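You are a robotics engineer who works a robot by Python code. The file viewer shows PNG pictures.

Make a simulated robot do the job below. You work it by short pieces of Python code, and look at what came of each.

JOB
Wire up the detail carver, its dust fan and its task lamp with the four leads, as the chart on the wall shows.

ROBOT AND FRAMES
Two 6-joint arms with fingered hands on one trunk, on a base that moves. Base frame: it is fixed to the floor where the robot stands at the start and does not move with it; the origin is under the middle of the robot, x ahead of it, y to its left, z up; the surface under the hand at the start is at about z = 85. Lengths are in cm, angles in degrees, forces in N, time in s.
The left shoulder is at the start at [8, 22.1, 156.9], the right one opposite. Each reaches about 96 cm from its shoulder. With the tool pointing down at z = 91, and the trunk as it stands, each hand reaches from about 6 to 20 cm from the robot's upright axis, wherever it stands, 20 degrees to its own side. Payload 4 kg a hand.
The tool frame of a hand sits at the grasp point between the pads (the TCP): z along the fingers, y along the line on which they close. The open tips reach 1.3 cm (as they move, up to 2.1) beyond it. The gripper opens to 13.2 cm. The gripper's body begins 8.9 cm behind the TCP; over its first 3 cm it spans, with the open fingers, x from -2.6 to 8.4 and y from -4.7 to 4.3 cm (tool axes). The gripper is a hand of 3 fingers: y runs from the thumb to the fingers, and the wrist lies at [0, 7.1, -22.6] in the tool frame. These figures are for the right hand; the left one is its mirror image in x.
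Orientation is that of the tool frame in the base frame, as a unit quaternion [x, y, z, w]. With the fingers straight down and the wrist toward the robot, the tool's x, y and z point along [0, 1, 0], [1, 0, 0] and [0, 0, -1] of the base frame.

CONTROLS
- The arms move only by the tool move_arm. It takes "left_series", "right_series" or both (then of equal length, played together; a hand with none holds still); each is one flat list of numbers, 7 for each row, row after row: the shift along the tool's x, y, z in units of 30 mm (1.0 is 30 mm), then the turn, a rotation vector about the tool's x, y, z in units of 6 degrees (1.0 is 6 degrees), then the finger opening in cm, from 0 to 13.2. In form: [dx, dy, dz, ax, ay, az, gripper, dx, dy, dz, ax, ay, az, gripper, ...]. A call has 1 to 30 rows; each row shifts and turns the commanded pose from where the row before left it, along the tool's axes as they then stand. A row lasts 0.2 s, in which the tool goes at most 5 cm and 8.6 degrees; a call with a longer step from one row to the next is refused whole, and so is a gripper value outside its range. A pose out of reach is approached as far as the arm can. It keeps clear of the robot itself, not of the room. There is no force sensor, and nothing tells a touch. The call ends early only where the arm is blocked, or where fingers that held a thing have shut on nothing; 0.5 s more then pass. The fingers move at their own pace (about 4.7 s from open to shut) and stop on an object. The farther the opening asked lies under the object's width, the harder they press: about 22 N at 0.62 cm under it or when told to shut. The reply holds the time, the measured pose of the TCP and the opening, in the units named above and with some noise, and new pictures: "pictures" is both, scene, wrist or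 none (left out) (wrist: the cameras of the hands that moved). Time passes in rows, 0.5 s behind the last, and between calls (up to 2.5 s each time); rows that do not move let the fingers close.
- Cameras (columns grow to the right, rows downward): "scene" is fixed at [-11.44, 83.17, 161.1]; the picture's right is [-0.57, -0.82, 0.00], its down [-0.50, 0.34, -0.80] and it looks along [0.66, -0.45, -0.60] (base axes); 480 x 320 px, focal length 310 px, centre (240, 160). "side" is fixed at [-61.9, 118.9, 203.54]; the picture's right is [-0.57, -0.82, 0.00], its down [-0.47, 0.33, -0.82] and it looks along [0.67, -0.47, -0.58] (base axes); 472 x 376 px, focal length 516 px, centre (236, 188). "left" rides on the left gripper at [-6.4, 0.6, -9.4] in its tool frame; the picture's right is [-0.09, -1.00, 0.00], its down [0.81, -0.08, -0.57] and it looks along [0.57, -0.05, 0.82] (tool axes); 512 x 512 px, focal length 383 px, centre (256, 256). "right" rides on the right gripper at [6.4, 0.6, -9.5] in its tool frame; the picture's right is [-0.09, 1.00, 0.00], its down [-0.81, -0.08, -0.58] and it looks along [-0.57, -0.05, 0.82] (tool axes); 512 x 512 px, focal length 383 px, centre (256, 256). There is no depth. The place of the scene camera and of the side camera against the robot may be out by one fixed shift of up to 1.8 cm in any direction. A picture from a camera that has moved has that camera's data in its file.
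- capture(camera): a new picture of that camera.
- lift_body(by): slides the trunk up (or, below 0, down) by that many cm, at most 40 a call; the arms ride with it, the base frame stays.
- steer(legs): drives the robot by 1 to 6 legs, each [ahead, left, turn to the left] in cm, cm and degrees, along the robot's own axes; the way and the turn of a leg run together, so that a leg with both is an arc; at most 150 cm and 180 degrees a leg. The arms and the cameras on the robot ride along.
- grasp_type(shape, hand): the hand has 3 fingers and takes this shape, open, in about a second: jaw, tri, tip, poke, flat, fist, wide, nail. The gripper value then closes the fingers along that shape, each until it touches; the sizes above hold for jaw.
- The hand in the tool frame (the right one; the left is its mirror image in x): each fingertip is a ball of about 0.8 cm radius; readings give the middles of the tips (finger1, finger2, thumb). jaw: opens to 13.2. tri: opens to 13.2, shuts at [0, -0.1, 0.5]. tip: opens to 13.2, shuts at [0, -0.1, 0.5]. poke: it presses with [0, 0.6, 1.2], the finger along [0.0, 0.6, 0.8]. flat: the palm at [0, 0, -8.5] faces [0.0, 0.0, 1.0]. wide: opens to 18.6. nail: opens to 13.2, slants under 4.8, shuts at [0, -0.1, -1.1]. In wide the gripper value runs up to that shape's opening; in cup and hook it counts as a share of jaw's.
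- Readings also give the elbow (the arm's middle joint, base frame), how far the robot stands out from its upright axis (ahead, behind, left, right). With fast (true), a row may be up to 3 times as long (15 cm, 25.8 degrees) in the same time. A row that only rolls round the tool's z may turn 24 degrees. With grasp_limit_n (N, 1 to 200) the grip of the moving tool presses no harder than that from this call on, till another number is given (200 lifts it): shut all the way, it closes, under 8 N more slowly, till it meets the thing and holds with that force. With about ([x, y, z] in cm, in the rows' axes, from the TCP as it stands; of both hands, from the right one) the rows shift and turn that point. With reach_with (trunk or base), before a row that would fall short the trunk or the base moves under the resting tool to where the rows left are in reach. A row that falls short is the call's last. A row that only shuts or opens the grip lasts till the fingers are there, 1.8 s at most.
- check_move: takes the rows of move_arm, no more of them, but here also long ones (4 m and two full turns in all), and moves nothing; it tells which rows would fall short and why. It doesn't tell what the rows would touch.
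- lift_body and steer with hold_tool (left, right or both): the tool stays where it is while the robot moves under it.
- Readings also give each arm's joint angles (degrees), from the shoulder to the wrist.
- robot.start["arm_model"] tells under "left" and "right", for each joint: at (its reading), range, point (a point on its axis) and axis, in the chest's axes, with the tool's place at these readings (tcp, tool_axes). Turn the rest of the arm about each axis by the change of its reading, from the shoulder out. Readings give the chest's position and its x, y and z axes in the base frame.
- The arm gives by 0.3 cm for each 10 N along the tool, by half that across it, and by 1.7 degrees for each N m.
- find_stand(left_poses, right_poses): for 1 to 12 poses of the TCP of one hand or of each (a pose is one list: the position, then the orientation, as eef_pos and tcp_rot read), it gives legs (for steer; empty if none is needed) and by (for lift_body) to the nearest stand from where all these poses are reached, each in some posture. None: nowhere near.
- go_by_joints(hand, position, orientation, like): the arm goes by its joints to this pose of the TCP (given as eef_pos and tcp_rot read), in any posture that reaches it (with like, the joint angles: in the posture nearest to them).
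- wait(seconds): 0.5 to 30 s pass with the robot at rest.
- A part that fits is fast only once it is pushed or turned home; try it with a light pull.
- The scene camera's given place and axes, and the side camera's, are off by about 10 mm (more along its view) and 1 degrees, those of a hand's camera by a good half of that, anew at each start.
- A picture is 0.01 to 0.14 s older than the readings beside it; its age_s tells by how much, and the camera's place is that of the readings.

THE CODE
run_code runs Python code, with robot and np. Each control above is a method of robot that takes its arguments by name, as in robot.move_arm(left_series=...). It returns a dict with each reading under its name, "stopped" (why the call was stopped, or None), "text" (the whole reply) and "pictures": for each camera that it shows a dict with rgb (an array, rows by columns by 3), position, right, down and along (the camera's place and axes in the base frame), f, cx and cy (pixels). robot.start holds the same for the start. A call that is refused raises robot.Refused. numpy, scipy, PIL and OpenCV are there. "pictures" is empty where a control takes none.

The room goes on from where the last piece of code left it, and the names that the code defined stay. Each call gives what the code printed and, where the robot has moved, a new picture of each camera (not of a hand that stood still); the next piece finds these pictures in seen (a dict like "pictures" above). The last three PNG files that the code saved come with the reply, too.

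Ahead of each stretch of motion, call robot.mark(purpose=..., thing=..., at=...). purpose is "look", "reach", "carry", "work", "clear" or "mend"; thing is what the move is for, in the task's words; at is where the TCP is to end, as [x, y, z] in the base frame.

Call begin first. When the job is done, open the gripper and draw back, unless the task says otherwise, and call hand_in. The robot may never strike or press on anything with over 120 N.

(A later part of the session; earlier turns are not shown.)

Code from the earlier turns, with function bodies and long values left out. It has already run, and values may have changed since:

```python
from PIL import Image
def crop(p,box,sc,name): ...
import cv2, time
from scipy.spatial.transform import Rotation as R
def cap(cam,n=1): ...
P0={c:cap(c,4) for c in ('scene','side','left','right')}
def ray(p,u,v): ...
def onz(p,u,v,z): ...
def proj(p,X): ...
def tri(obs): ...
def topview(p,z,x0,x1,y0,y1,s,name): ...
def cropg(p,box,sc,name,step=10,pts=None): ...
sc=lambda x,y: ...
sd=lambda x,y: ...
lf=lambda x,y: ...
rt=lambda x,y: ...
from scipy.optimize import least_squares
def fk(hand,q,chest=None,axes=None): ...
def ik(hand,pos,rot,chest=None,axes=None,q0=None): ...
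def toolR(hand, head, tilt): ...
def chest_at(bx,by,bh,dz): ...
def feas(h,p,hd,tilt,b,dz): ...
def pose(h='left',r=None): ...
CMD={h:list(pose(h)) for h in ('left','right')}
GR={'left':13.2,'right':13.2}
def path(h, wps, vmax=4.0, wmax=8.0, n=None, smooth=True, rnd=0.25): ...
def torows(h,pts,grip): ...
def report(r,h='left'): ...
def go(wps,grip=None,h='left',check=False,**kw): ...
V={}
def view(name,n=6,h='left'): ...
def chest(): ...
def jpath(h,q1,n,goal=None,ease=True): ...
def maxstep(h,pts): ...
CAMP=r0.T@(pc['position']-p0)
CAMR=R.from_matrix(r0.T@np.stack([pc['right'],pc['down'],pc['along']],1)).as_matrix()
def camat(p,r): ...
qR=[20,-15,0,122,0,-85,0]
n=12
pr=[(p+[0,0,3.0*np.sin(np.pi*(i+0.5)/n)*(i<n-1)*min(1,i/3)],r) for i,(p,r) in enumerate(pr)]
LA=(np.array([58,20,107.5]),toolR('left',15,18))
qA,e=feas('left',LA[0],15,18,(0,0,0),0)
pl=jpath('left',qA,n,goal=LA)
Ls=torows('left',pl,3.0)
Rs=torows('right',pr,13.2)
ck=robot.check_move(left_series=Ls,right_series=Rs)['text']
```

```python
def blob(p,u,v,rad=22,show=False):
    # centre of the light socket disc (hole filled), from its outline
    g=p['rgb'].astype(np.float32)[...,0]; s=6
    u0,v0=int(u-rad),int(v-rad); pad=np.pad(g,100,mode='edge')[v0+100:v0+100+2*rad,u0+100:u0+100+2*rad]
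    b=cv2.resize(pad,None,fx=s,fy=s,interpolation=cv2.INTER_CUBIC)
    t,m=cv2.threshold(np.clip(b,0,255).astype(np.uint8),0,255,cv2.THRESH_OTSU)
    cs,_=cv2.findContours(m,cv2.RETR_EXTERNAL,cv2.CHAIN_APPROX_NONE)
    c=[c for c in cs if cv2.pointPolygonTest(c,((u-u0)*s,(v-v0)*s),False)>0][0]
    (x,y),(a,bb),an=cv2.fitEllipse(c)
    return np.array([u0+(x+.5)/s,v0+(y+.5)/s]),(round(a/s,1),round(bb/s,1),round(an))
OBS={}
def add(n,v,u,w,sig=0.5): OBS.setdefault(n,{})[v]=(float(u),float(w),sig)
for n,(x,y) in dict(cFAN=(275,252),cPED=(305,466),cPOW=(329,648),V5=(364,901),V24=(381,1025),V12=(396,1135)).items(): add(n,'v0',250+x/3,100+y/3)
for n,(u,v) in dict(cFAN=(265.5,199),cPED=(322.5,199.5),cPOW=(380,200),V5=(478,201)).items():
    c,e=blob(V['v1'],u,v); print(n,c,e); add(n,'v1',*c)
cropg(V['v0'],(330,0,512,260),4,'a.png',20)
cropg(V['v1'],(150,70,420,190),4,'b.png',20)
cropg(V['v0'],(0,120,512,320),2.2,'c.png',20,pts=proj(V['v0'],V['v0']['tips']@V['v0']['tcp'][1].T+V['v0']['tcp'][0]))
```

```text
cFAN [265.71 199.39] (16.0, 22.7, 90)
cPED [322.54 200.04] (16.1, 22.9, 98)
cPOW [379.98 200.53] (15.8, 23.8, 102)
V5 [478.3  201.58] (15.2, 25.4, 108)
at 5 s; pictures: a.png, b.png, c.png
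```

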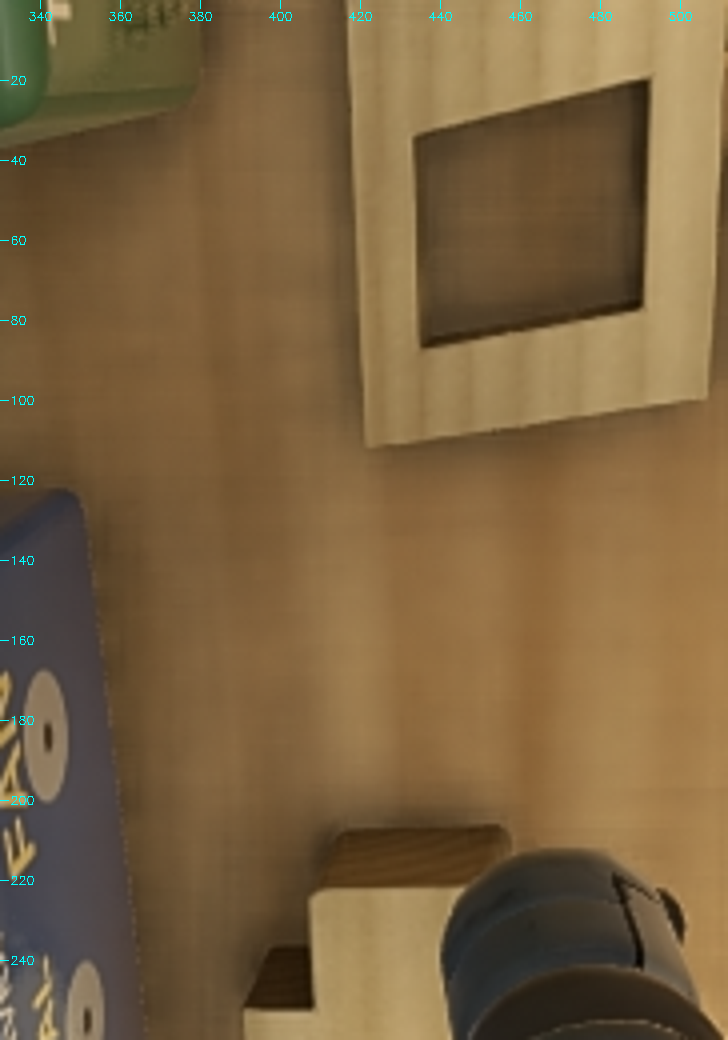

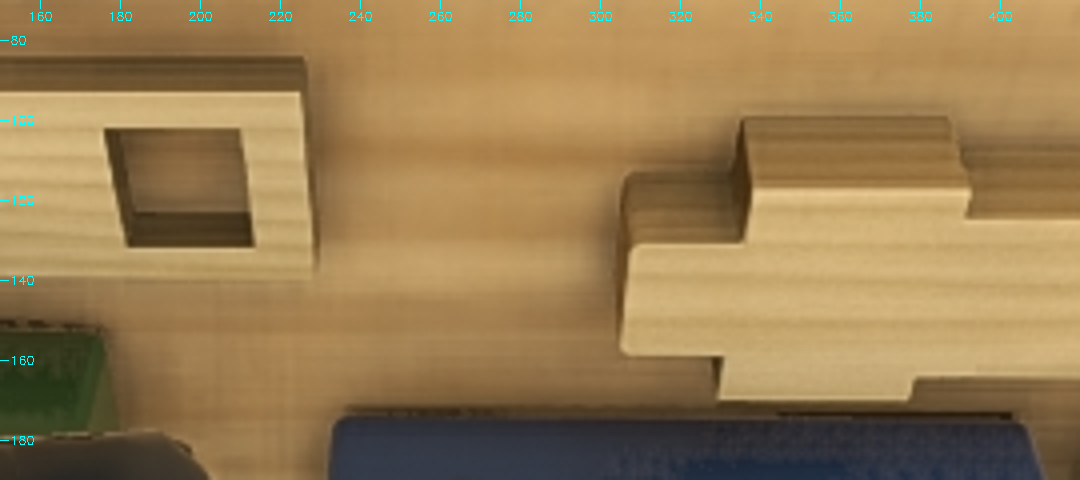

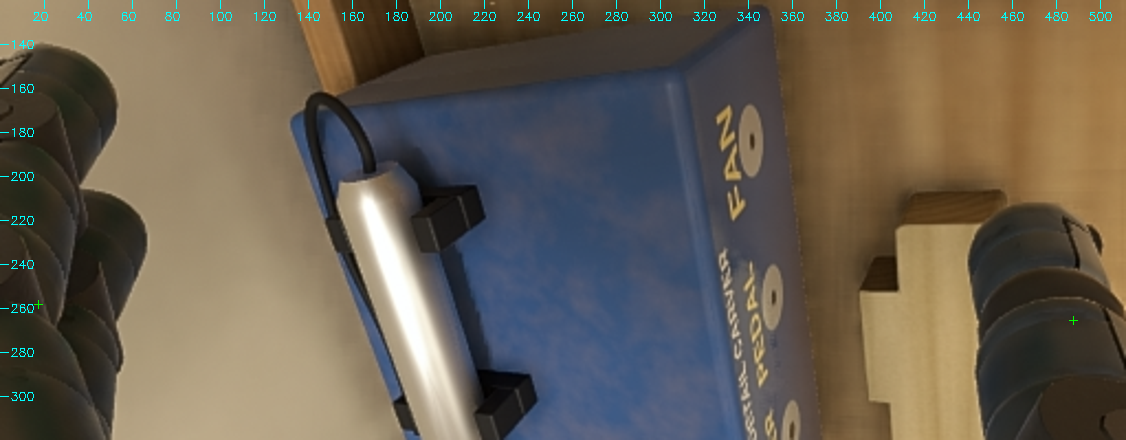

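```python
def addc(v,box,s,d,sig=0.6):
    for n,(x,y) in d.items(): add(n,v,box[0]+x/s,box[1]+y/s,sig)
addc('v0',(330,0),4,dict(h1=(414,135),h2=(651,76),h3=(643,307),h4=(421,349),e1=(365,447),e2=(707,398),s2=(313,1008),s3=(245,1010)))
addc('v0',(250,100),3,dict(s4=(436,606),s5=(464,609)))
addc('v1',(150,70),4,dict(h1=(126,247),h2=(104,128),h3=(240,128),h4=(256,247),e1=(316,274),e2=(301,92),s2=(722,356),s3=(719,400),s4=(911,400),s5=(914,378)))
SIL=[]
def adds(v,box,s,i,pts):
    for x,y in pts: SIL.append((v,i,box[0]+x/s,box[1]+y/s))
adds('v1',(50,130),3.2,0,[(506,232),(498,195),(497,275),(472,305),(440,322),(450,155)])
adds('v1',(50,130),3.2,1,[(500,440),(490,402),(490,478),(465,502),(430,518),(440,363)])
adds('v1',(50,130),3.2,2,[(814,385),(826,343),(860,310),(900,296),(825,425),(850,455)])
adds('v0',(0,120),2.2,0,[(45,44),(90,58),(116,95),(115,125)])
adds('v0',(0,120),2.2,1,[(100,191),(130,205),(147,240)])
adds('v0',(0,120),2.2,2,[(968,262),(985,222),(1035,203),(1075,215)])
CAL=dict(t=CAMP.copy(),R=CAMR.copy(),f=383.1,k=0.0); PT={}; DP={}
def cam_of(p,r,c=None):
    c=c or CAL; M=r@c['R']; return dict(position=p+r@c['t'],right=M[:,0],down=M[:,1],along=M[:,2],f=c['f'],cx=256.,cy=256.)
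def vpose(v):
    p,r=V[v]['tcp']; d=DP.get(v,np.zeros(6)); return p+d[:3],R.from_rotvec(np.radians(d[3:])).as_matrix()@r
def C(v):
    c=cam_of(*vpose(v)); c['rgb']=V[v]['rgb']; return c
from scipy.sparse import lil_matrix
def BA(silsig=0.25,fsig=2.0,verbose=True,extra=None,psig=0.04,rsig=0.08):
    names=[n for n in OBS if len(OBS[n])>1]; views=sorted({v for n in names for v in OBS[n]})
    X0=np.array([tri([(C(v),o[0],o[1]) for v,o in OBS[n].items()])[0] for n in names])
    ob=np.array([(i,views.index(v),*o) for i,n in enumerate(names) for v,o in OBS[n].items()]); pi=ob[:,0].astype(int); vi=ob[:,1].astype(int)
    VP=np.array([V[v]['tcp'][0] for v in views]);VR=np.array([V[v]['tcp'][1] for v in views]); nv=len(views)
    su=np.array([s[2:] for s in SIL]); stp=np.array([V[s[0]]['tips'][s[1]] for s in SIL])
    def un(x): return dict(t=CAMP+x[:3],R=CAMR@R.from_rotvec(np.radians(x[3:6])).as_matrix(),f=383.1+x[6]),x[7:7+6*nv].reshape(-1,6),x[7+6*nv:].reshape(-1,3)
    def f(x,raw=False):
        c,d,X=un(x); Rr=R.from_rotvec(np.radians(d[:,3:])).as_matrix()@VR; o=VP+d[:,:3]+Rr@c['t']; M=Rr@c['R']
        Xc=np.einsum('nij,ni->nj',M[vi],X[pi]-o[vi]); e=256+c['f']*Xc[:,:2]/Xc[:,2:]-ob[:,2:4]
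        dd=np.c_[(su-256)/c['f'],np.ones(len(su))]@c['R'].T; dd/=np.linalg.norm(dd,axis=1)[:,None]
        es=np.linalg.norm(np.cross(stp-c['t'],dd),axis=1)-0.8
        if raw: return e,es
        w=(e/ob[:,4:5]).ravel(); w=np.sign(w)*np.sqrt(2*4*(np.sqrt(1+w*w/4)-1))
        ex=extra(dict(zip(names,X))) if extra else []
        return np.r_[w,es/silsig,x[:3]/0.8,x[3:6]/0.7,x[6]/fsig,(d[:,:3]/psig).ravel(),(d[:,3:]/rsig).ravel(),ex]
    s=least_squares(f,np.r_[CAL['t']-CAMP,np.degrees(R.from_matrix(CAMR.T@CAL['R']).as_rotvec()),CAL['f']-383.1,np.ravel([DP.get(v,np.zeros(6)) for v in views]),X0.ravel()],method='lm')
    c,d,X=un(s.x); CAL.update(c); DP.update(zip(views,d)); PT.update(zip(names,X))
    sd=np.sqrt(np.diag(np.linalg.inv(s.jac.T@s.jac))); e,es=f(s.x,True)
    print('mount',s.x[:7],'+-',sd[:7],'rms',np.sqrt((e**2).mean()).round(2),'sil',np.sqrt((es**2).mean()).round(3),'cost',round(2*s.cost,1),'dof',len(s.fun)-len(s.x))
    if verbose:
        for i,n in enumerate(names):
            if verbose is True or n in verbose: print(' ',n,X[i],sd[7+6*nv+3*i:][:3],'n',(pi==i).sum(),'maxerr',np.abs(e[pi==i]).max().round(2))
    return s
s=BA()
for dz in (-15,-20,-25):
  for bx in (0,4,8):
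    print(dz,bx,[ (np.round(q[[3,5]]).tolist(),round(e,1)) for q,e in [feas('left',p,hd,3,(bx,0,0),dz) for p,hd in [((74,12,90),18),((68,10,98),18),((63,43,90),22),((55,35,105),22),((61,48,90),22)]]])
```

```text
mount [ 0.01  0.06 -1.58 -0.24  0.09  0.09 -0.29] +- [0.15 0.11 0.18 0.42 0.24 0.49 1.96] rms 0.09 sil 0.055 cost 6.8 dof 43
  cFAN [73.56 26.16 89.3 ] [0.16 0.09 0.4 ] n 2 maxerr 0.0
  cPED [71.58 31.26 89.36] [0.14 0.13 0.41] n 2 maxerr 0.01
  cPOW [69.64 36.4  89.35] [0.13 0.18 0.43] n 2 maxerr 0.04
  V5 [66.32 45.05 89.38] [0.15 0.3  0.49] n 2 maxerr 0.06
  h1 [71.06 17.03 86.47] [0.18 0.13 0.37] n 2 maxerr 0.1
  h2 [68.34 16.   86.44] [0.17 0.14 0.34] n 2 maxerr 0.11
  h3 [67.33 18.69 86.42] [0.16 0.12 0.35] n 2 maxerr 0.0
  h4 [70.01 19.74 86.44] [0.16 0.11 0.38] n 2 maxerr 0.22
  e1 [70.36 21.28 86.26] [0.16 0.1  0.4 ] n 2 maxerr 0.17
  e2 [66.09 19.68 86.45] [0.15 0.12 0.35] n 2 maxerr 0.14
  s2 [68.01 30.33 87.83] [0.12 0.12 0.41] n 2 maxerr 0.2
  s3 [69.09 30.81 87.91] [0.13 0.13 0.42] n 2 maxerr 0.13
  s4 [67.54 35.   87.81] [0.12 0.17 0.44] n 2 maxerr 0.16
  s5 [66.89 34.63 87.95] [0.12 0.16 0.43] n 2 maxerr 0.08
-15 0 [([12.0, -91.0], np.float64(2.5)), ([49.0, -115.0], np.float64(1.0)), ([62.0, -97.0], np.float64(0.0)), ([103.0, -115.0], np.float64(4.9)), ([64.0, -95.0], np.float64(0.0))]
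-15 4 [([24.0, -99.0], np.float64(0.0)), ([59.0, -115.0], np.float64(4.0)), ([74.0, -100.0], np.float64(0.0)), ([112.0, -115.0], np.float64(5.5)), ([75.0, -97.0], np.float64(0.0))]
-15 8 [([50.0, -110.0], np.float64(0.0)), ([74.0, -115.0], np.float64(6.3)), ([84.0, -102.0], np.float64(0.0)), ([120.0, -115.0], np.float64(5.9)), ([84.0, -98.0], np.float64(0.0))]
-20 0 [([12.0, -96.0], np.float64(1.1)), ([43.0, -115.0], np.float64(3.6)), ([70.0, -103.0], np.float64(0.0)), ([106.0, -115.0], np.float64(7.2)), ([71.0, -101.0], np.float64(0.0))]
-20 4 [([41.0, -109.0], np.float64(0.0)), ([60.0, -115.0], np.float64(6.8)), ([81.0, -106.0], np.float64(0.0)), ([115.0, -115.0], np.float64(7.9)), ([82.0, -103.0], np.float64(0.0))]
-20 8 [([57.0, -115.0], np.float64(0.7)), ([79.0, -115.0], np.float64(9.1)), ([90.0, -108.0], np.float64(0.0)), ([123.0, -115.0], np.float64(8.4)), ([91.0, -104.0], np.float64(0.0))]
-25 0 [([20.0, -104.0], np.float64(0.0)), ([22.0, -115.0], np.float64(5.5)), ([75.0, -109.0], np.float64(0.0)), ([108.0, -115.0], np.float64(9.4)), ([77.0, -106.0], np.float64(0.0))]
-25 4 [([48.0, -115.0], np.float64(0.5)), ([2.0, -112.0], np.float64(8.3)), ([86.0, -111.0], np.float64(0.0)), ([118.0, -115.0], np.float64(10.2)), ([87.0, -108.0], np.float64(0.0))]
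-25 8 [([57.0, -115.0], np.float64(3.6)), ([84.0, -115.0], np.float64(11.7)), ([95.0, -113.0], np.float64(0.0)), ([126.0, -115.0], np.float64(10.7)), ([96.0, -110.0], np.float64(0.0))]
at 5 s; pictures: none, as the robot has not moved
```

```python
def aik(p,Rm,sh):
    w=np.asarray(p)+Rm@np.array([0,7.06,-22.56]); v=w-sh; rr=np.hypot(v[0],v[1]); L=np.hypot(rr,v[2]); a,b=37.69,34.4
    ce=(L*L-a*a-b*b)/(2*a*b)
    if ce>=1: return -(L-a-b),999
    e=np.arccos(ce); th=np.arctan2(v[2],rr)-np.arctan2(b*np.sin(e),a+b*np.cos(e))+e+np.radians(6.33)
    fa=np.r_[v[:2]/rr*np.cos(th),np.sin(th)]; d=Rm@np.array([0,-0.643,0.766])
    return np.degrees(e),np.degrees(np.arccos(fa@d))
def okdz(p,hd,tilt,b,emin=18,wm=112):
    o=[]
    for dz in range(1,-32,-1):
        e,w=aik(p,toolR('left',hd,tilt),np.array([b[0]+8,b[1]+22.1,157+dz]))
        if emin<e<130 and w<wm: o.append(dz)
    return (max(o),min(o)) if o else None
T2=[('w2',(59.5,10,87),-58,3),('USB',(74,12.5,90.5),17,3),('USBpre',(70,11.5,92),17,3),('5V',(64,44,90.5),22,3),('24V',(62,49,90.5),22,3),('cPOW',(67.5,35.5,90.5),21,3),('cFAN',(71.5,25.4,90.5),21,3),
('g1',(39.5,71.5,87.2),130,6),('g2',(34.5,66.5,87.2),130,3),('y1',(31,59.5,87.2),120,6),('y2',(25,56,87.2),120,3),('fPOW',(47,73,90.5),13,6),('fSTART',(49,65,90.5),13,6),('12V',(60,54,90.5),22,3)]
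for b in [(6,0),(9,0),(12,0),(9,6),(12,6),(9,10),(12,10),(15,6),(3,14)]:
    print(b,{n:okdz(p,hd,t,b) for n,p,hd,t in T2})
for z in (15,25,35): print([onz(P0['scene'],*uv,z) for uv in [(368,281),(320,318),(422,318),(385,285)]])
print('leg',onz(P0['side'],372,248,0),onz(P0['scene'],348,196,0))
```

```text
(6, 0) {'w2': (1, -31), 'USB': (-12, -18), 'USBpre': (-4, -12), '5V': (1, -25), '24V': (1, -28), 'cPOW': (0, -21), 'cFAN': (-5, -18), 'g1': None, 'g2': (-2, -4), 'y1': (1, -1), 'y2': (1, 0), 'fPOW': (1, -31), 'fSTART': (1, -31), '12V': (1, -31)}
(9, 0) {'w2': (1, -31), 'USB': (-7, -15), 'USBpre': (0, -10), '5V': (1, -24), '24V': (1, -27), 'cPOW': (1, -19), 'cFAN': (-1, -15), 'g1': (-9, -9), 'g2': (-1, -4), 'y1': (1, -1), 'y2': (1, -1), 'fPOW': (1, -31), 'fSTART': (1, -31), '12V': (1, -31)}
(12, 0) {'w2': (1, -31), 'USB': (-2, -12), 'USBpre': (1, -7), '5V': (1, -23), '24V': (1, -26), 'cPOW': (1, -18), 'cFAN': (1, -13), 'g1': (-7, -8), 'g2': (1, -3), 'y1': (1, -2), 'y2': (1, -2), 'fPOW': (1, -31), 'fSTART': (1, -31), '12V': (1, -30)}
(9, 6) {'w2': (1, -31), 'USB': (-10, -15), 'USBpre': (-3, -9), '5V': (1, -19), '24V': (1, -22), 'cPOW': (1, -15), 'cFAN': (-1, -13), 'g1': (-2, -4), 'g2': (1, 0), 'y1': (1, 1), 'y2': (1, 0), 'fPOW': (1, -31), 'fSTART': (1, -31), '12V': (1, -26)}
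(12, 6) {'w2': (1, -31), 'USB': (-5, -12), 'USBpre': (1, -7), '5V': (1, -18), '24V': (1, -22), 'cPOW': (1, -14), 'cFAN': (1, -11), 'g1': (0, -4), 'g2': (1, 0), 'y1': (1, 0), 'y2': (1, -1), 'fPOW': (1, -31), 'fSTART': (1, -31), '12V': (1, -25)}
(9, 10) {'w2': (1, -31), 'USB': (-13, -15), 'USBpre': (-6, -10), '5V': (1, -16), '24V': (1, -19), 'cPOW': (1, -13), 'cFAN': (-3, -12), 'g1': (1, -2), 'g2': (1, 1), 'y1': None, 'y2': (1, 1), 'fPOW': (1, -31), 'fSTART': (1, -31), '12V': (1, -23)}
(12, 10) {'w2': (1, -31), 'USB': (-8, -12), 'USBpre': (-2, -7), '5V': (1, -15), '24V': (1, -18), 'cPOW': (1, -11), 'cFAN': (1, -9), 'g1': (1, -1), 'g2': (1, 1), 'y1': (1, 1), 'y2': (1, 0), 'fPOW': (1, -31), 'fSTART': (1, -31), '12V': (1, -22)}
(15, 6) {'w2': (1, -31), 'USB': (-1, -9), 'USBpre': (1, -4), '5V': (1, -18), '24V': (1, -21), 'cPOW': (1, -13), 'cFAN': (1, -9), 'g1': (1, -3), 'g2': (1, 0), 'y1': (1, -1), 'y2': (1, -3), 'fPOW': (1, -31), 'fSTART': (1, -31), '12V': (1, -25)}
(3, 14) {'w2': (1, -31), 'USB': None, 'USBpre': None, '5V': (1, -17), '24V': (1, -19), 'cPOW': (-4, -15), 'cFAN': (-14, -18), 'g1': (1, -2), 'g2': None, 'y1': None, 'y2': None, 'fPOW': (1, -31), 'fSTART': (1, -31), '12V': (1, -21)}
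[array([ 25.06, -21.79,  15.  ]), array([25.69, 12.46, 15.  ]), array([ -1.23, -26.79,  15.  ]), array([ 18.74, -27.07,  15.  ])]
[array([ 22.56, -14.61,  25.  ]), array([23.14, 17.3 , 25.  ]), array([ -1.93, -19.27,  25.  ]), array([ 16.68, -19.53,  25.  ])]
[array([20.07, -7.43, 35.  ]), array([20.6 , 22.14, 35.  ]), array([ -2.63, -11.74,  35.  ]), array([ 14.61, -11.98,  35.  ])]
leg [ 77.99 -76.26  -0.  ] [ 81.49 -78.24   0.  ]
at 5 s; pictures: none, as the robot has not moved
```

```python
wp=[((58,12.5,101),toolR('left',-58,3))]
go(wp,check=True)
robot.mark(purpose='reach',thing='white lead, first plug',at=[59.5,10,87])
r=go(wp,grip=3.0); view('v2')
r=robot.steer(legs=[[12,6,0]],hold_tool='left'); report(r); print(r['text']); view('v3')
Image.fromarray(V['v2']['rgb']).save('a.png')
```

```text
11 every row is in reach
left fingertips at the last pose, as now bent (base frame): [[55.2, 12.3, 102.1], [56.5, 10.3, 102.3], [59.9, 13.8, 102.3]]
t 7.3 stop None pos [ 57.77  12.29 101.27] err [-0.23 -0.21  0.27] rot err [ 0.27 -0.17 -0.2 ] grip 3.03 q [-16.2, 10.3, 0.0, 91.3, -28.3, -72.7, -129.4] chest [0.32, -0.1, 156.92]
t 10.7 stop None pos [ 57.48  12.61 101.25] err [-0.52  0.11  0.25] rot err [ 0.06 -0.05  0.1 ] grip 3.03 q [-30.8, -3.0, 0.0, 107.0, -34.0, -82.2, -118.1] chest [12.07, 6.08, 156.93]
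clock: 10.7
left_eef_pos: [57.48, 12.61, 101.25]
left_tcp_rot: [0.875, -0.484, 0.023, 0.012]
left_grip_width: 3.03
left_shape: nail
left_fingertips: [[-1.25, 2.26, -1.11], [1.18, 2.33, -1.05], [0.06, -2.43, -1.17]]
left_joint angles: [-30.8, -3.0, 0.0, 107.0, -34.0, -82.2, -118.1]
left_elbow: [21.17, 27.04, 119.29]
right_eef_pos: [61.48, -31.16, 109.33]
right_tcp_rot: [0.702, 0.493, 0.295, 0.422]
right_grip_width: 13.21
right_shape: jaw
right_fingertips: [[1.16, 7.33, 0.55], [-1.23, 7.43, 0.48], [-0.01, -7.54, 0.49]]
right_joint angles: [20.3, -15.5, 0.0, 122.7, 0.0, -85.2, -0.3]
right_elbow: [13.94, -13.66, 119.63]
trunk travel left (down, up): [-82.1, 1.9]
robot x, y, heading: [12.1, 5.84, 0.3]
stands out: [54.7, 29.0, 31.9, 40.8]
chest position: [12.07, 6.08, 156.93]
chest axes: [[1.0, 0.004, -0.0009], [-0.004, 1.0, 0.0001], [0.0009, -0.0001, 1.0]]
at 11 s; pictures: scene, right, left, side, a.png
```

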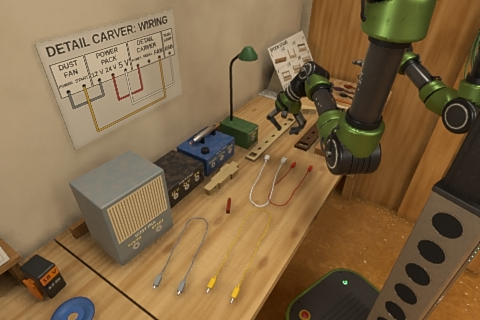

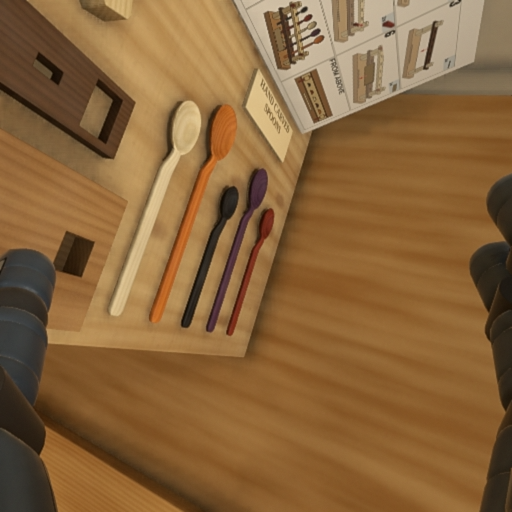

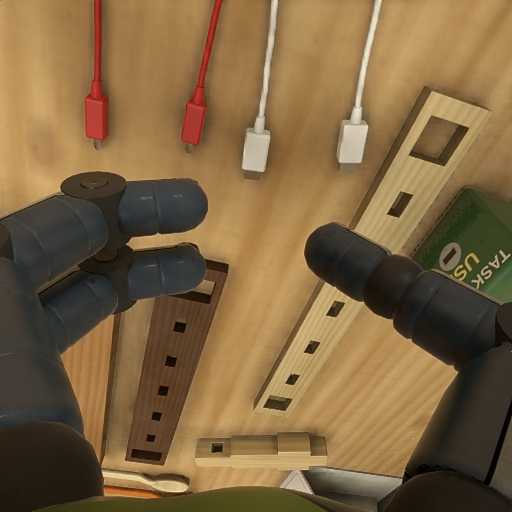

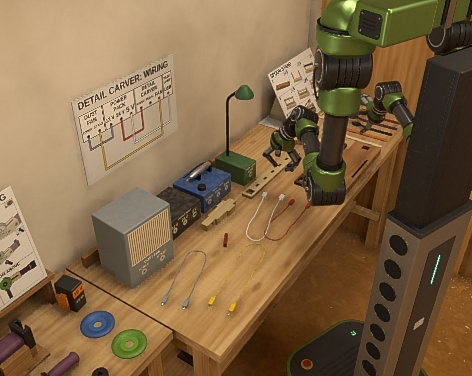

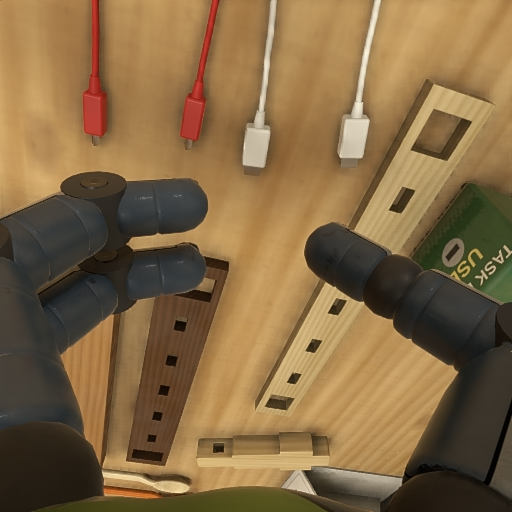

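```python
r=robot.lift_body(by=-6); CMD['left'][0]=CMD['left'][0]+[0,0,-6]; report(r); view('v4')
cropg(V['v3'],(370,70,512,290),4.5,'a.png',20)
cropg(V['v1'],(0,75,240,150),4.5,'b.png',20)
cropg(V['v3'],(225,100,385,190),7,'c.png',10)
```

```text
t 12.1 stop None pos [57.58 12.66 95.25] err [-0.42  0.16  0.25] rot err [ 0.06 -0.05  0.1 ] grip 3.03 q [-30.9, -2.9, 0.0, 107.1, -34.0, -82.3, -118.1] chest [12.21, 5.97, 150.94]
at 12 s; pictures: scene, right, left, side, a.png, b.png, c.png
```

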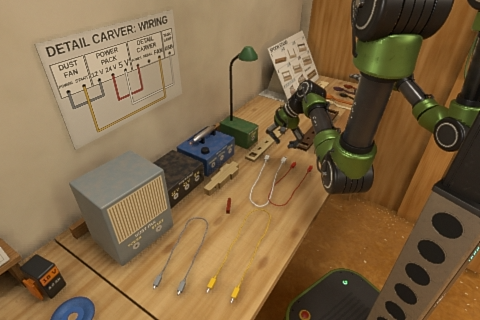

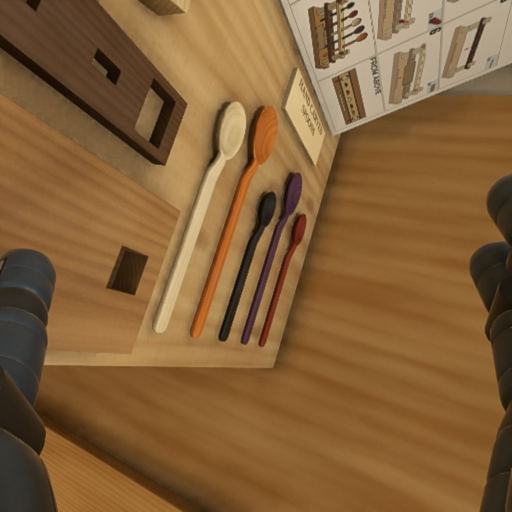

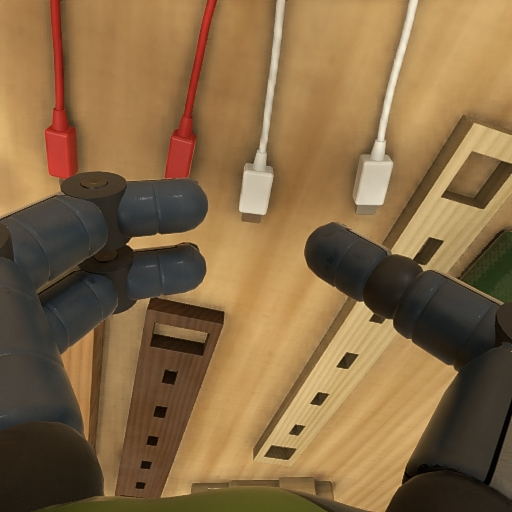

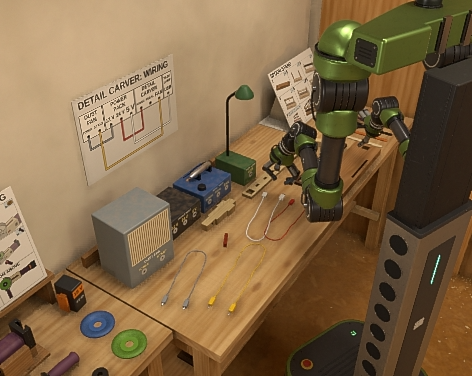

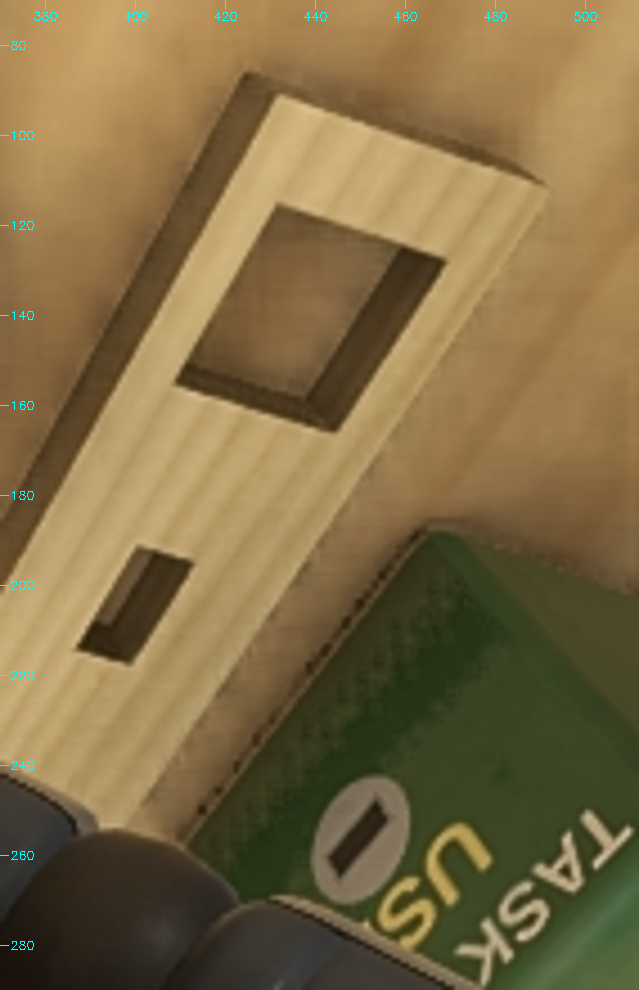

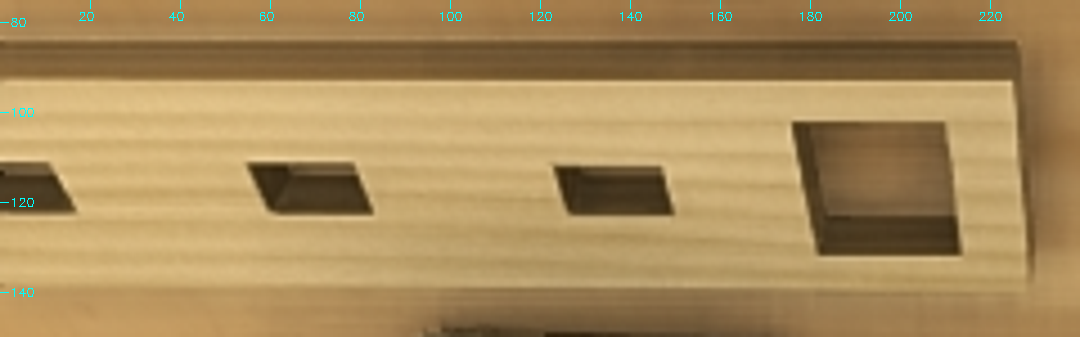

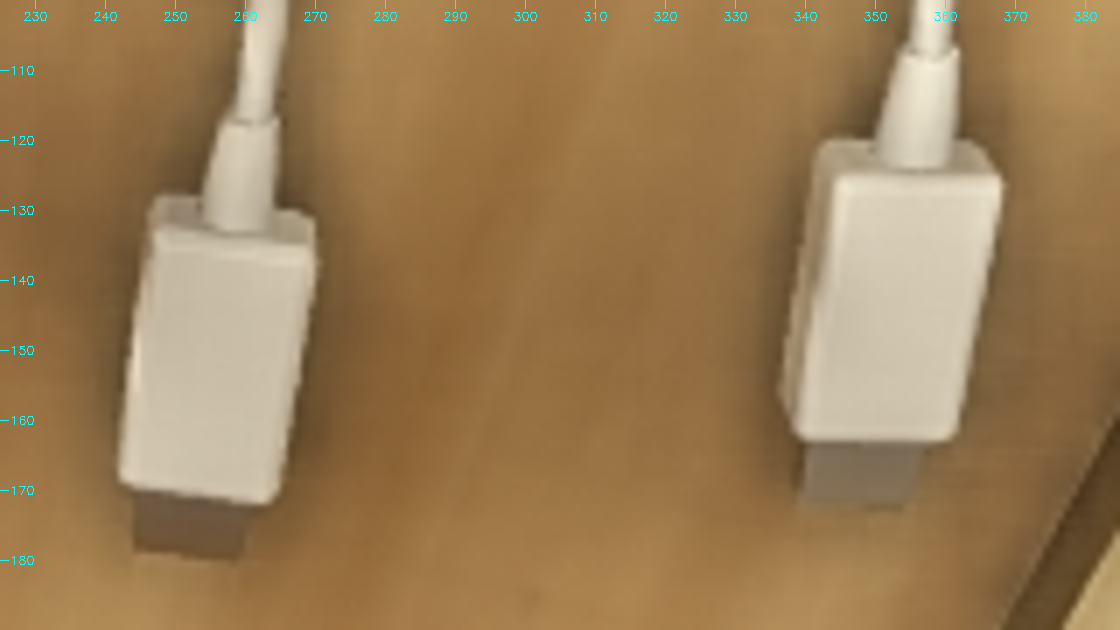

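```python
addc('v3',(370,70),4.5,dict(h1=(337,434),h2=(174,384),h3=(277,202),h4=(448,261),e1=(550,187),e2=(279,93),e3=(247,70),a1=(131,665),a2=(74,650),a3=(138,545),a4=(195,563),USB=(359,838),hb1=(305,399)))
addc('v1',(0,75),4.5,dict(a1=(569,215),a2=(553,166),a3=(663,166),a4=(676,215),e3=(1018,41),hb1=(826,214)))
add('USB','v1',50+241/3.2,130+146.5/3.2,1.0)
def fmask(v):
    p=V[v]; g=cv2.GaussianBlur(p['rgb'],(0,0),1).astype(int)
    m=np.zeros((512,512),np.uint8); m[480:]=1
    c=cam_of(np.zeros(3),np.eye(3)); t=proj(c,p['tips'])
    for i,(e1,e2) in enumerate([((90,215),(-20,260)),((105,275),(20,330)),((395,280),(520,350))]):
        if abs(p['tips'][i][1])>5: continue
        sh=t[i]-[(180,206),(180,269),(330,250)][i]
        cv2.line(m,tuple(t[i].astype(int)),tuple((e1+sh).astype(int)),1,72); cv2.line(m,tuple((e1+sh).astype(int)),e2,1,100)
    cv2.fillPoly(m,[np.array([(0,130 if abs(p['tips'][0][1])>5 else 250),(80,130 if abs(p['tips'][0][1])>5 else 250),(125,512),(0,512)]),np.array([(512,200 if abs(p['tips'][0][1])>5 else 300),(430,200 if abs(p['tips'][0][1])>5 else 300),(370,512),(512,512)])],1)
    return m>0
def gray(v): return V[v]['rgb'].astype(np.float32).mean(2)
def patchmatch(n,va,vb,normal=(0,0,1),X=None,hw=9,sr=6,thr=0.9):
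    ca,cb=C(va),C(vb); u,w,_=OBS[n][va]; X=PT[n] if X is None else X; normal=np.array(normal,float)
    o,d=ray(ca,u,w); X=o+d*((X-o)@normal)/(d@normal)
    if (X-cb['position'])@cb['along']<3: return
    ub=proj(cb,X)
    if ub.min()<hw+3 or ub.max()>512-hw-3: return
    if fmask(vb)[int(ub[1])-hw:int(ub[1])+hw,int(ub[0])-hw:int(ub[0])+hw].any(): return
    s=3; g=np.arange(-hw*s,hw*s+1)/s; U,W=np.meshgrid(ub[0]+g,ub[1]+g)
    D=cb['along']+((U-256)/cb['f'])[...,None]*cb['right']+((W-256)/cb['f'])[...,None]*cb['down']
    Xp=cb['position']+D*(((X-cb['position'])@normal)/(D@normal))[...,None]
    ua=(proj(ca,Xp)-.5).astype(np.float32); T=cv2.remap(gray(va),ua[...,0],ua[...,1],cv2.INTER_CUBIC,borderMode=cv2.BORDER_REPLICATE)
    g=np.arange(-(hw+sr)*s,(hw+sr)*s+1)/s; U,W=np.meshgrid(ub[0]+g-.5,ub[1]+g-.5)
    I=cv2.remap(gray(vb),U.astype(np.float32),W.astype(np.float32),cv2.INTER_CUBIC,borderMode=cv2.BORDER_REPLICATE)
    m=cv2.matchTemplate(I,T,cv2.TM_CCOEFF_NORMED); y,x=np.unravel_index(m.argmax(),m.shape)
    if m.max()<thr or min(x,y)<2 or max(x,y)>len(m)-3: return
    H=np.array([[m[y,x+2]+m[y,x-2]-2*m[y,x],(m[y+2,x+2]+m[y-2,x-2]-m[y+2,x-2]-m[y-2,x+2])/4],[0,m[y+2,x]+m[y-2,x]-2*m[y,x]]]);H[1,0]=H[0,1]
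    ev=np.linalg.eigvalsh(-H)
    if ev[0]<0.12*ev[1]: return
    dx=.5*(m[y,x-1]-m[y,x+1])/(m[y,x-1]+m[y,x+1]-2*m[y,x]); dy=.5*(m[y-1,x]-m[y+1,x])/(m[y-1,x]+m[y+1,x]-2*m[y,x])
    res=ub+(np.array([x+dx,y+dy])/s-sr); add(n,vb,*res,0.5); return res-ub
s=BA(verbose=False,silsig=1.0)
# corners on the flat tops of the two strips
m=np.zeros((512,512),np.uint8); cv2.fillPoly(m,[np.array([(325,300),(355,305),(287,417),(253,410)]),np.array([(165,310),(210,310),(165,465),(128,462)])],1)
cs=cv2.goodFeaturesToTrack(gray('v3'),14,0.01,14,mask=m)[:,0]+.5
for i,(u,w) in enumerate(cs):
    n='k%d'%i; add(n,'v3',u,w); X=onz(C('v3'),u,w,86.4 if u>230 else 87)
    print(n,u,w,[patchmatch(n,'v3',vb,X=X,hw=7) for vb in ('v2','v4')])
    if 'v4' not in OBS[n]: del OBS[n]
for n in ['h1','h2','h3','h4','e2','a1','a2','a3','a4']: print(n,[patchmatch(n,'v3',vb,hw=5) for vb in ('v2','v4')])
print(patchmatch('USB','v3','v2',normal=(.95,.3,0)))
s=BA(silsig=1.0)
cropg(V['v4'],(225,140,290,230),11,'a.png',10)
cropg(V['v4'],(340,130,405,225),11,'b.png',10)
```

```text
mount [ 0.04 -0.04 -1.35 -0.12 -0.05 -0.08 -0.55] +- [0.18 0.18 0.32 0.37 0.31 0.25 1.79] rms 0.09 sil 0.135 cost 5.9 dof 62
k0 305.5 351.5 [array([0.8 , 1.36]), array([ 1.26, -1.37])]
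k1 327.5 314.5 [array([0.98, 1.3 ]), array([ 1.36, -1.37])]
k2 286.5 382.5 [array([0.66, 1.17]), array([ 1.23, -1.44])]
k3 264.5 406.5 [array([0.67, 0.98]), array([ 1.39, -1.54])]
k4 299.5 375.5 [array([0.73, 1.23]), array([ 1.25, -1.44])]
k5 343.5 303.5 [None, array([ 1.23, -1.46])]
k6 318.5 343.5 [array([0.84, 1.21]), array([ 1.2 , -1.44])]
k7 291.5 399.5 [array([0.79, 1.13]), array([ 1.14, -1.34])]
k8 163.5 465.5 [array([0.4 , 0.67]), None]
k9 185.5 324.5 [array([0.63, 1.13]), None]
k10 154.5 436.5 [array([0.58, 0.6 ]), None]
k11 152.5 418.5 [array([0.58, 0.75]), array([ 1.85, -2.72])]
k12 176.5 358.5 [array([0.65, 0.84]), array([ 2.4 , -4.32])]
k13 158.5 393.5 [array([0.69, 0.86]), array([ 2.08, -2.78])]
h1 [array([1.68, 1.31]), array([ 1.87, -0.64])]
h2 [array([1.56, 1.4 ]), array([ 2.08, -0.44])]
h3 [array([1.77, 1.21]), array([ 2.33, -0.4 ])]
h4 [array([1.94, 1.34]), None]
e2 [array([1.7 , 1.28]), array([ 2.34, -0.37])]
a1 [array([1.47, 1.41]), None]
a2 [array([1.39, 1.42]), None]
a3 [array([1.36, 1.51]), array([ 1.63, -1.11])]
a4 [array([1.45, 1.55]), array([ 1.33, -1.45])]
None
mount [ 0.11  0.01 -1.19 -0.04  0.03 -0.13 -1.07] +- [0.14 0.15 0.29 0.28 0.28 0.23 1.69] rms 0.1 sil 0.167 cost 15.6 dof 123
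  cFAN [73.81 26.22 88.74] [0.17 0.09 0.42] n 2 maxerr 0.05
  cPED [71.8  31.35 88.79] [0.17 0.12 0.42] n 2 maxerr 0.03
  cPOW [69.84 36.52 88.75] [0.17 0.15 0.42] n 2 maxerr 0.08
  V5 [66.49 45.23 88.76] [0.19 0.22 0.44] n 2 maxerr 0.04
  h1 [71.31 17.02 85.9 ] [0.13 0.04 0.41] n 5 maxerr 0.29
  h2 [68.57 15.97 85.92] [0.11 0.04 0.41] n 5 maxerr 0.12
  h3 [67.55 18.7  85.85] [0.11 0.03 0.41] n 5 maxerr 0.26
  h4 [70.25 19.73 85.93] [0.13 0.04 0.42] n 4 maxerr 0.36
  e1 [70.59 21.28 85.71] [0.14 0.05 0.42] n 3 maxerr 0.25
  e2 [66.29 19.66 85.88] [0.11 0.04 0.41] n 5 maxerr 0.35
  s2 [68.21 30.4  87.24] [0.15 0.11 0.43] n 2 maxerr 0.2
  s3 [69.3  30.89 87.32] [0.16 0.11 0.43] n 2 maxerr 0.11
  s4 [67.73 35.1  87.2 ] [0.16 0.15 0.43] n 2 maxerr 0.15
  s5 [67.08 34.73 87.35] [0.16 0.14 0.43] n 2 maxerr 0.08
  e3 [66.52 19.66 84.11] [0.48 0.08 1.01] n 2 maxerr 0.0
  a1 [72.05 12.22 86.07] [0.57 0.17 0.84] n 3 maxerr 0.1
  a2 [70.79 11.9  86.41] [0.49 0.16 0.77] n 3 maxerr 0.15
  a3 [70.39 13.79 85.91] [0.22 0.06 0.46] n 4 maxerr 0.2
  a4 [71.45 14.15 85.86] [0.23 0.06 0.46] n 4 maxerr 0.4
  USB [74.86 13.18 89.71] [1.18 0.26 1.22] n 2 maxerr 0.2
  hb1 [71.88 16.98 83.69] [0.86 0.06 1.32] n 2 maxerr 0.0
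  k0 [77.85 -5.01 85.61] [0.38 0.35 0.54] n 3 maxerr 0.11
  k1 [75.65  0.61 85.67] [0.32 0.25 0.51] n 3 maxerr 0.06
  k2 [ 79.97 -10.63  85.59] [0.44 0.46 0.57] n 3 maxerr 0.05
  k3 [ 81.18 -16.26  85.55] [0.5  0.59 0.6 ] n 3 maxerr 0.06
  k4 [80.25 -8.67 85.59] [0.43 0.42 0.56] n 3 maxerr 0.05
  k5 [75.79  2.63 85.66] [0.37 0.26 0.53] n 2 maxerr 0.0
  k6 [78.01 -3.16 85.63] [0.37 0.32 0.53] n 3 maxerr 0.02
  k7 [ 82.73 -12.93  85.62] [0.5  0.52 0.59] n 3 maxerr 0.09
  k11 [ 71.41 -27.26  85.65] [0.39 0.82 0.62] n 3 maxerr 0.05
  k12 [ 67.86 -15.29  85.  ] [0.28 0.53 0.55] n 3 maxerr 0.13
  k13 [ 69.26 -21.71  85.64] [0.33 0.67 0.58] n 3 maxerr 0.06
at 12 s; pictures: a.png, b.png
```

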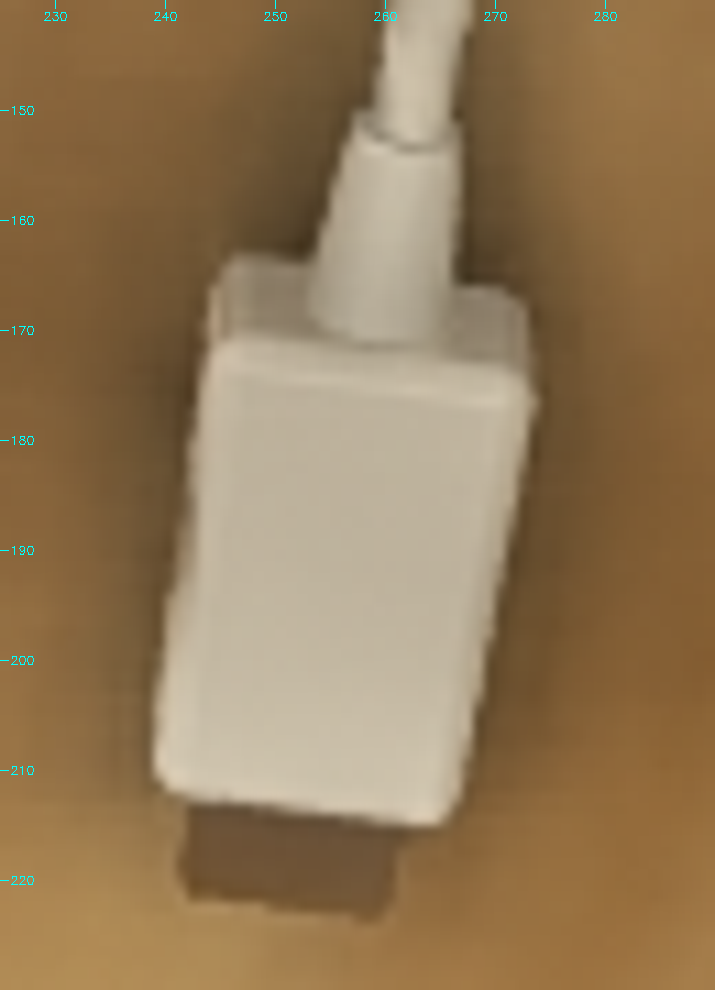

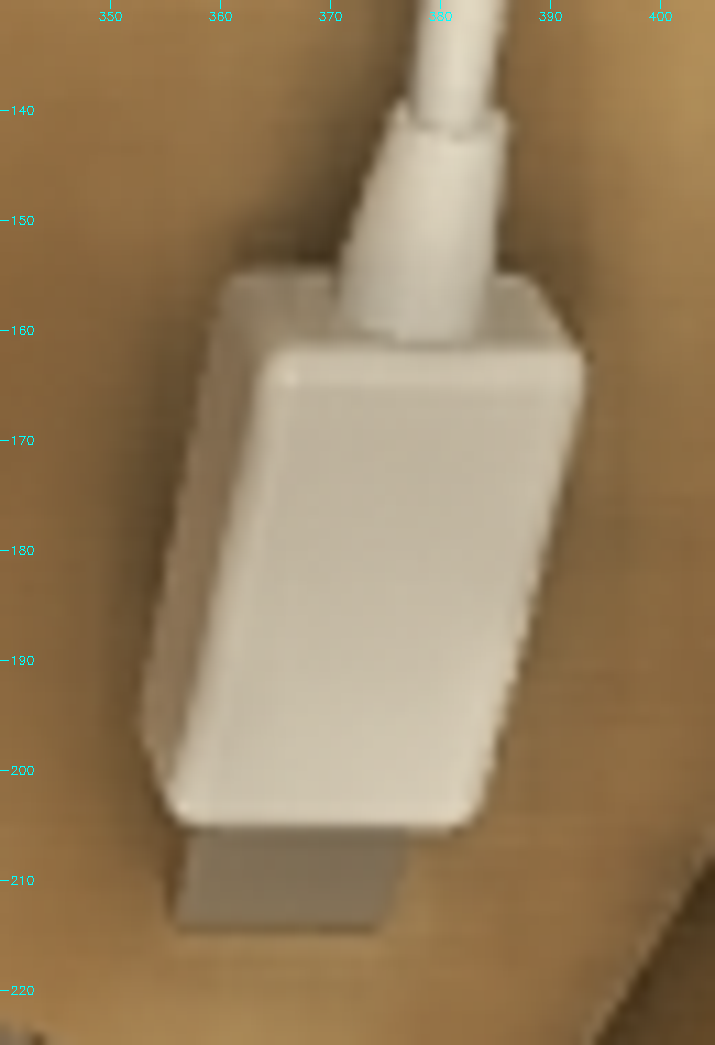

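```python
from scipy.spatial import ConvexHull
from scipy.ndimage import map_coordinates
def flat(X):
    z=np.array([X[n][2] for n in ['h1','h2','h3','h4','a1','a2','a3','a4','k0','k1','k2','k3','k4','k6','k7'] if n in X]); return (z-z.mean())/0.05
s=BA(silsig=0.2,extra=flat,verbose=['h1','e3','hb1','USB','cFAN','cPED','cPOW','V5'])
ii=np.arange(400)+.5; SPH=np.c_[np.sqrt(1-(1-2*ii/400)**2)*np.cos(ii*2.39996),np.sqrt(1-(1-2*ii/400)**2)*np.sin(ii*2.39996),1-2*ii/400]
def boxpts(L,W,H,r):
    # plug frame: origin at the middle of the body's front face, x along the pin, z up
    return np.sign(SPH)*(np.array([L,W,H])/2-r)+SPH*r+[-L/2,0,0]
def plugR(a): return R.from_euler('ZYX',[a[0],-a[1],a[2]],degrees=True).as_matrix()   # heading, pitch up, roll
def score(rgb,col):
    a=rgb.astype(np.float32); r,g,b=a[...,0],a[...,1],a[...,2]
    return {'w':b,'r':r-1.5*g,'y':(r+g)/2-1.8*b,'g':b-0.5*r,'l':g}[col]
def edges(c,pos,ang,dims,col,sr=3,mask=None,ming=4):
    Rm=plugR(ang); uv=proj(c,boxpts(*dims)@Rm.T+pos); h=ConvexHull(uv); poly=uv[np.r_[h.vertices,h.vertices[0]]]
    sl=np.r_[0,np.cumsum(np.linalg.norm(np.diff(poly,axis=0),axis=1))]; t=np.arange(0,sl[-1],1.5)
    P=lambda t:np.c_[np.interp(t%sl[-1],sl,poly[:,0]),np.interp(t%sl[-1],sl,poly[:,1])]
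    q=P(t); tg=P(t+.7)-P(t-.7); nr=np.c_[tg[:,1],-tg[:,0]]; nr/=np.linalg.norm(nr,axis=1)[:,None]
    rel=ConvexHull(proj(c,np.r_[SPH*.45+[-dims[0]-.2,0,0],SPH*.45+[-dims[0]-1.5,0,0]]@Rm.T+pos)).equations
    sc_=score(c['rgb'],col); ds=np.arange(-sr,sr+.01,.1); out=[]
    for a,nn in zip(q,nr):
        if (rel[:,:2]@a+rel[:,2]).max()<1: continue
        if a.min()<3 or a.max()>509: continue
        if mask is not None and mask[int(a[1]),int(a[0])]: continue
        pp=a+ds[:,None]*nn; f=lambda z:map_coordinates(sc_,[z[:,1]-.5,z[:,0]-.5],order=1)
        g=sum(f(pp-k*nn)-f(pp+k*nn) for k in (.3,.6,.9,1.2))/6; k=g.argmax()
        if 0<k<len(ds)-1 and g[k]>ming: out.append(pp[k])
    return np.array(out).reshape(-1,2)
def sdist(c,pts3,e):
    eq=ConvexHull(proj(c,pts3)).equations; return (e@eq[:,:2].T+eq[:,2]).max(1)
def fitplug(cams,x0,sig,col,masks=None,it=(5,3,2),extra=None,pr=True):
    # x: pos3, ang3, dims4
    x0=np.array(x0,float); x=x0.copy(); sig=np.array(sig,float)
    for sr in it:
        E=[edges(c,x[:3],x[3:6],x[6:10],col,sr,None if masks is None else masks[i]) for i,c in enumerate(cams)]
        def f(d,raw=False):
            y=x0+d*sig; P=boxpts(*y[6:10])@plugR(y[3:6]).T+y[:3]; e=np.concatenate([sdist(c,P,e) for c,e in zip(cams,E)])
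            if raw: return e
            w=e/.5; w=np.sign(w)*np.sqrt(np.log1p(w*w))*.8
            return np.r_[w,d,extra(y) if extra else []]
        s=least_squares(f,(x-x0)/sig); x=x0+s.x*sig
    if pr: print(x,'+-',np.sqrt(np.diag(np.linalg.inv(s.jac.T@s.jac)))*sig,'med',np.median(np.abs(f(s.x,True))).round(2),[len(e) for e in E])
    return x,E
p1=onz(C('v4'),340+325/11,130+828/11,85.8);p2=onz(C('v4'),225+305/11,140+815/11,85.8);print(p1,p2)
xw1,E=fitplug([C(v) for v in ('v1','v2','v3','v4')],[*p1[:2],85.4,-55,0,0,2.8,1.6,.9,.15],[.5,.5,.5,5,1,.3,.3,.2,.2,.05],'w')
xw2,E=fitplug([C(v) for v in ('v2','v3','v4')],[*p2[:2],xw1[2],-58,0,0,*xw1[6:]],[.5,.5,.2,5,3,1,.01,.01,.01,.005],'w')
for nm,x,pts,b in (('w1',xw1,[(167,932),(387,932),(186,828),(410,828)],(340,130)),('w2',xw2,[(176,900),(386,922),(189,803),(402,825)],(225,140))):
    print(nm,np.array([plugR(x[3:6]).T@(onz(C('v4'),b[0]+a/11,b[1]+c/11,x[2]+.22)-x[:3]) for a,c in pts]))
x=xw1;print(np.array([plugR(x[3:6]).T@(onz(C('v1'),120+a/10,10+c/10,x[2]+dz)-x[:3]) for a,c,dz in [(120,420,.22),(197,560,.22),(690,268,0),(712,343,0),(570,285,0),(605,397,0)]]))
```

```text
mount [ 0.03  0.07 -1.52 -0.27  0.08 -0.16 -0.87] +- [0.1  0.08 0.12 0.21 0.19 0.16 1.53] rms 0.1 sil 0.064 cost 22.3 dof 138
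  cFAN [73.63 26.16 89.25] [0.11 0.08 0.24] n 2 maxerr 0.03
  cPED [71.62 31.26 89.3 ] [0.1  0.1  0.24] n 2 maxerr 0.01
  cPOW [69.66 36.4  89.27] [0.1  0.13 0.24] n 2 maxerr 0.05
  V5 [66.31 45.04 89.3 ] [0.12 0.19 0.27] n 2 maxerr 0.02
  h1 [71.18 17.01 86.39] [0.09 0.04 0.2 ] n 5 maxerr 0.39
  e3 [66.41 19.64 84.59] [0.45 0.07 0.89] n 2 maxerr 0.01
  USB [75.02 13.14 89.88] [1.09 0.24 1.1 ] n 2 maxerr 0.22
  hb1 [71.72 16.97 84.25] [0.78 0.06 1.14] n 2 maxerr 0.01
[65.99 12.93 85.8 ] [60.78  8.11 85.8 ]
[ 65.74  13.01  86.13 -53.15  -0.56  -0.04   2.74   1.63   0.3    0.16] +- [0.03 0.01 0.06 0.36 0.87 0.29 0.03 0.01 0.05 0.03] med 0.12 [64, 72, 72, 83]
[ 60.6    8.29  86.15 -60.45  -0.4    0.2    2.74   1.66   0.3    0.16] +- [0.02 0.03 0.07 0.31 0.99 0.83 0.01 0.01 0.01 0.  ] med 0.21 [70, 70, 80]
w1 [[ 0.55 -0.77  0.22]
 [ 0.53  0.43  0.23]
 [-0.1  -0.78  0.22]
 [-0.12  0.41  0.22]]
w2 [[ 0.54 -0.6   0.23]
 [ 0.52  0.57  0.22]
 [-0.09 -0.61  0.22]
 [-0.12  0.56  0.22]]
[[ 0.66 -0.71  0.23]
 [ 0.65  0.4   0.23]
 [-3.92 -0.44 -0.04]
 [-3.85  0.1  -0.04]
 [-3.   -0.57 -0.03]
 [-2.9   0.23 -0.03]]
at 12 s; pictures: none, as the robot has not moved
```

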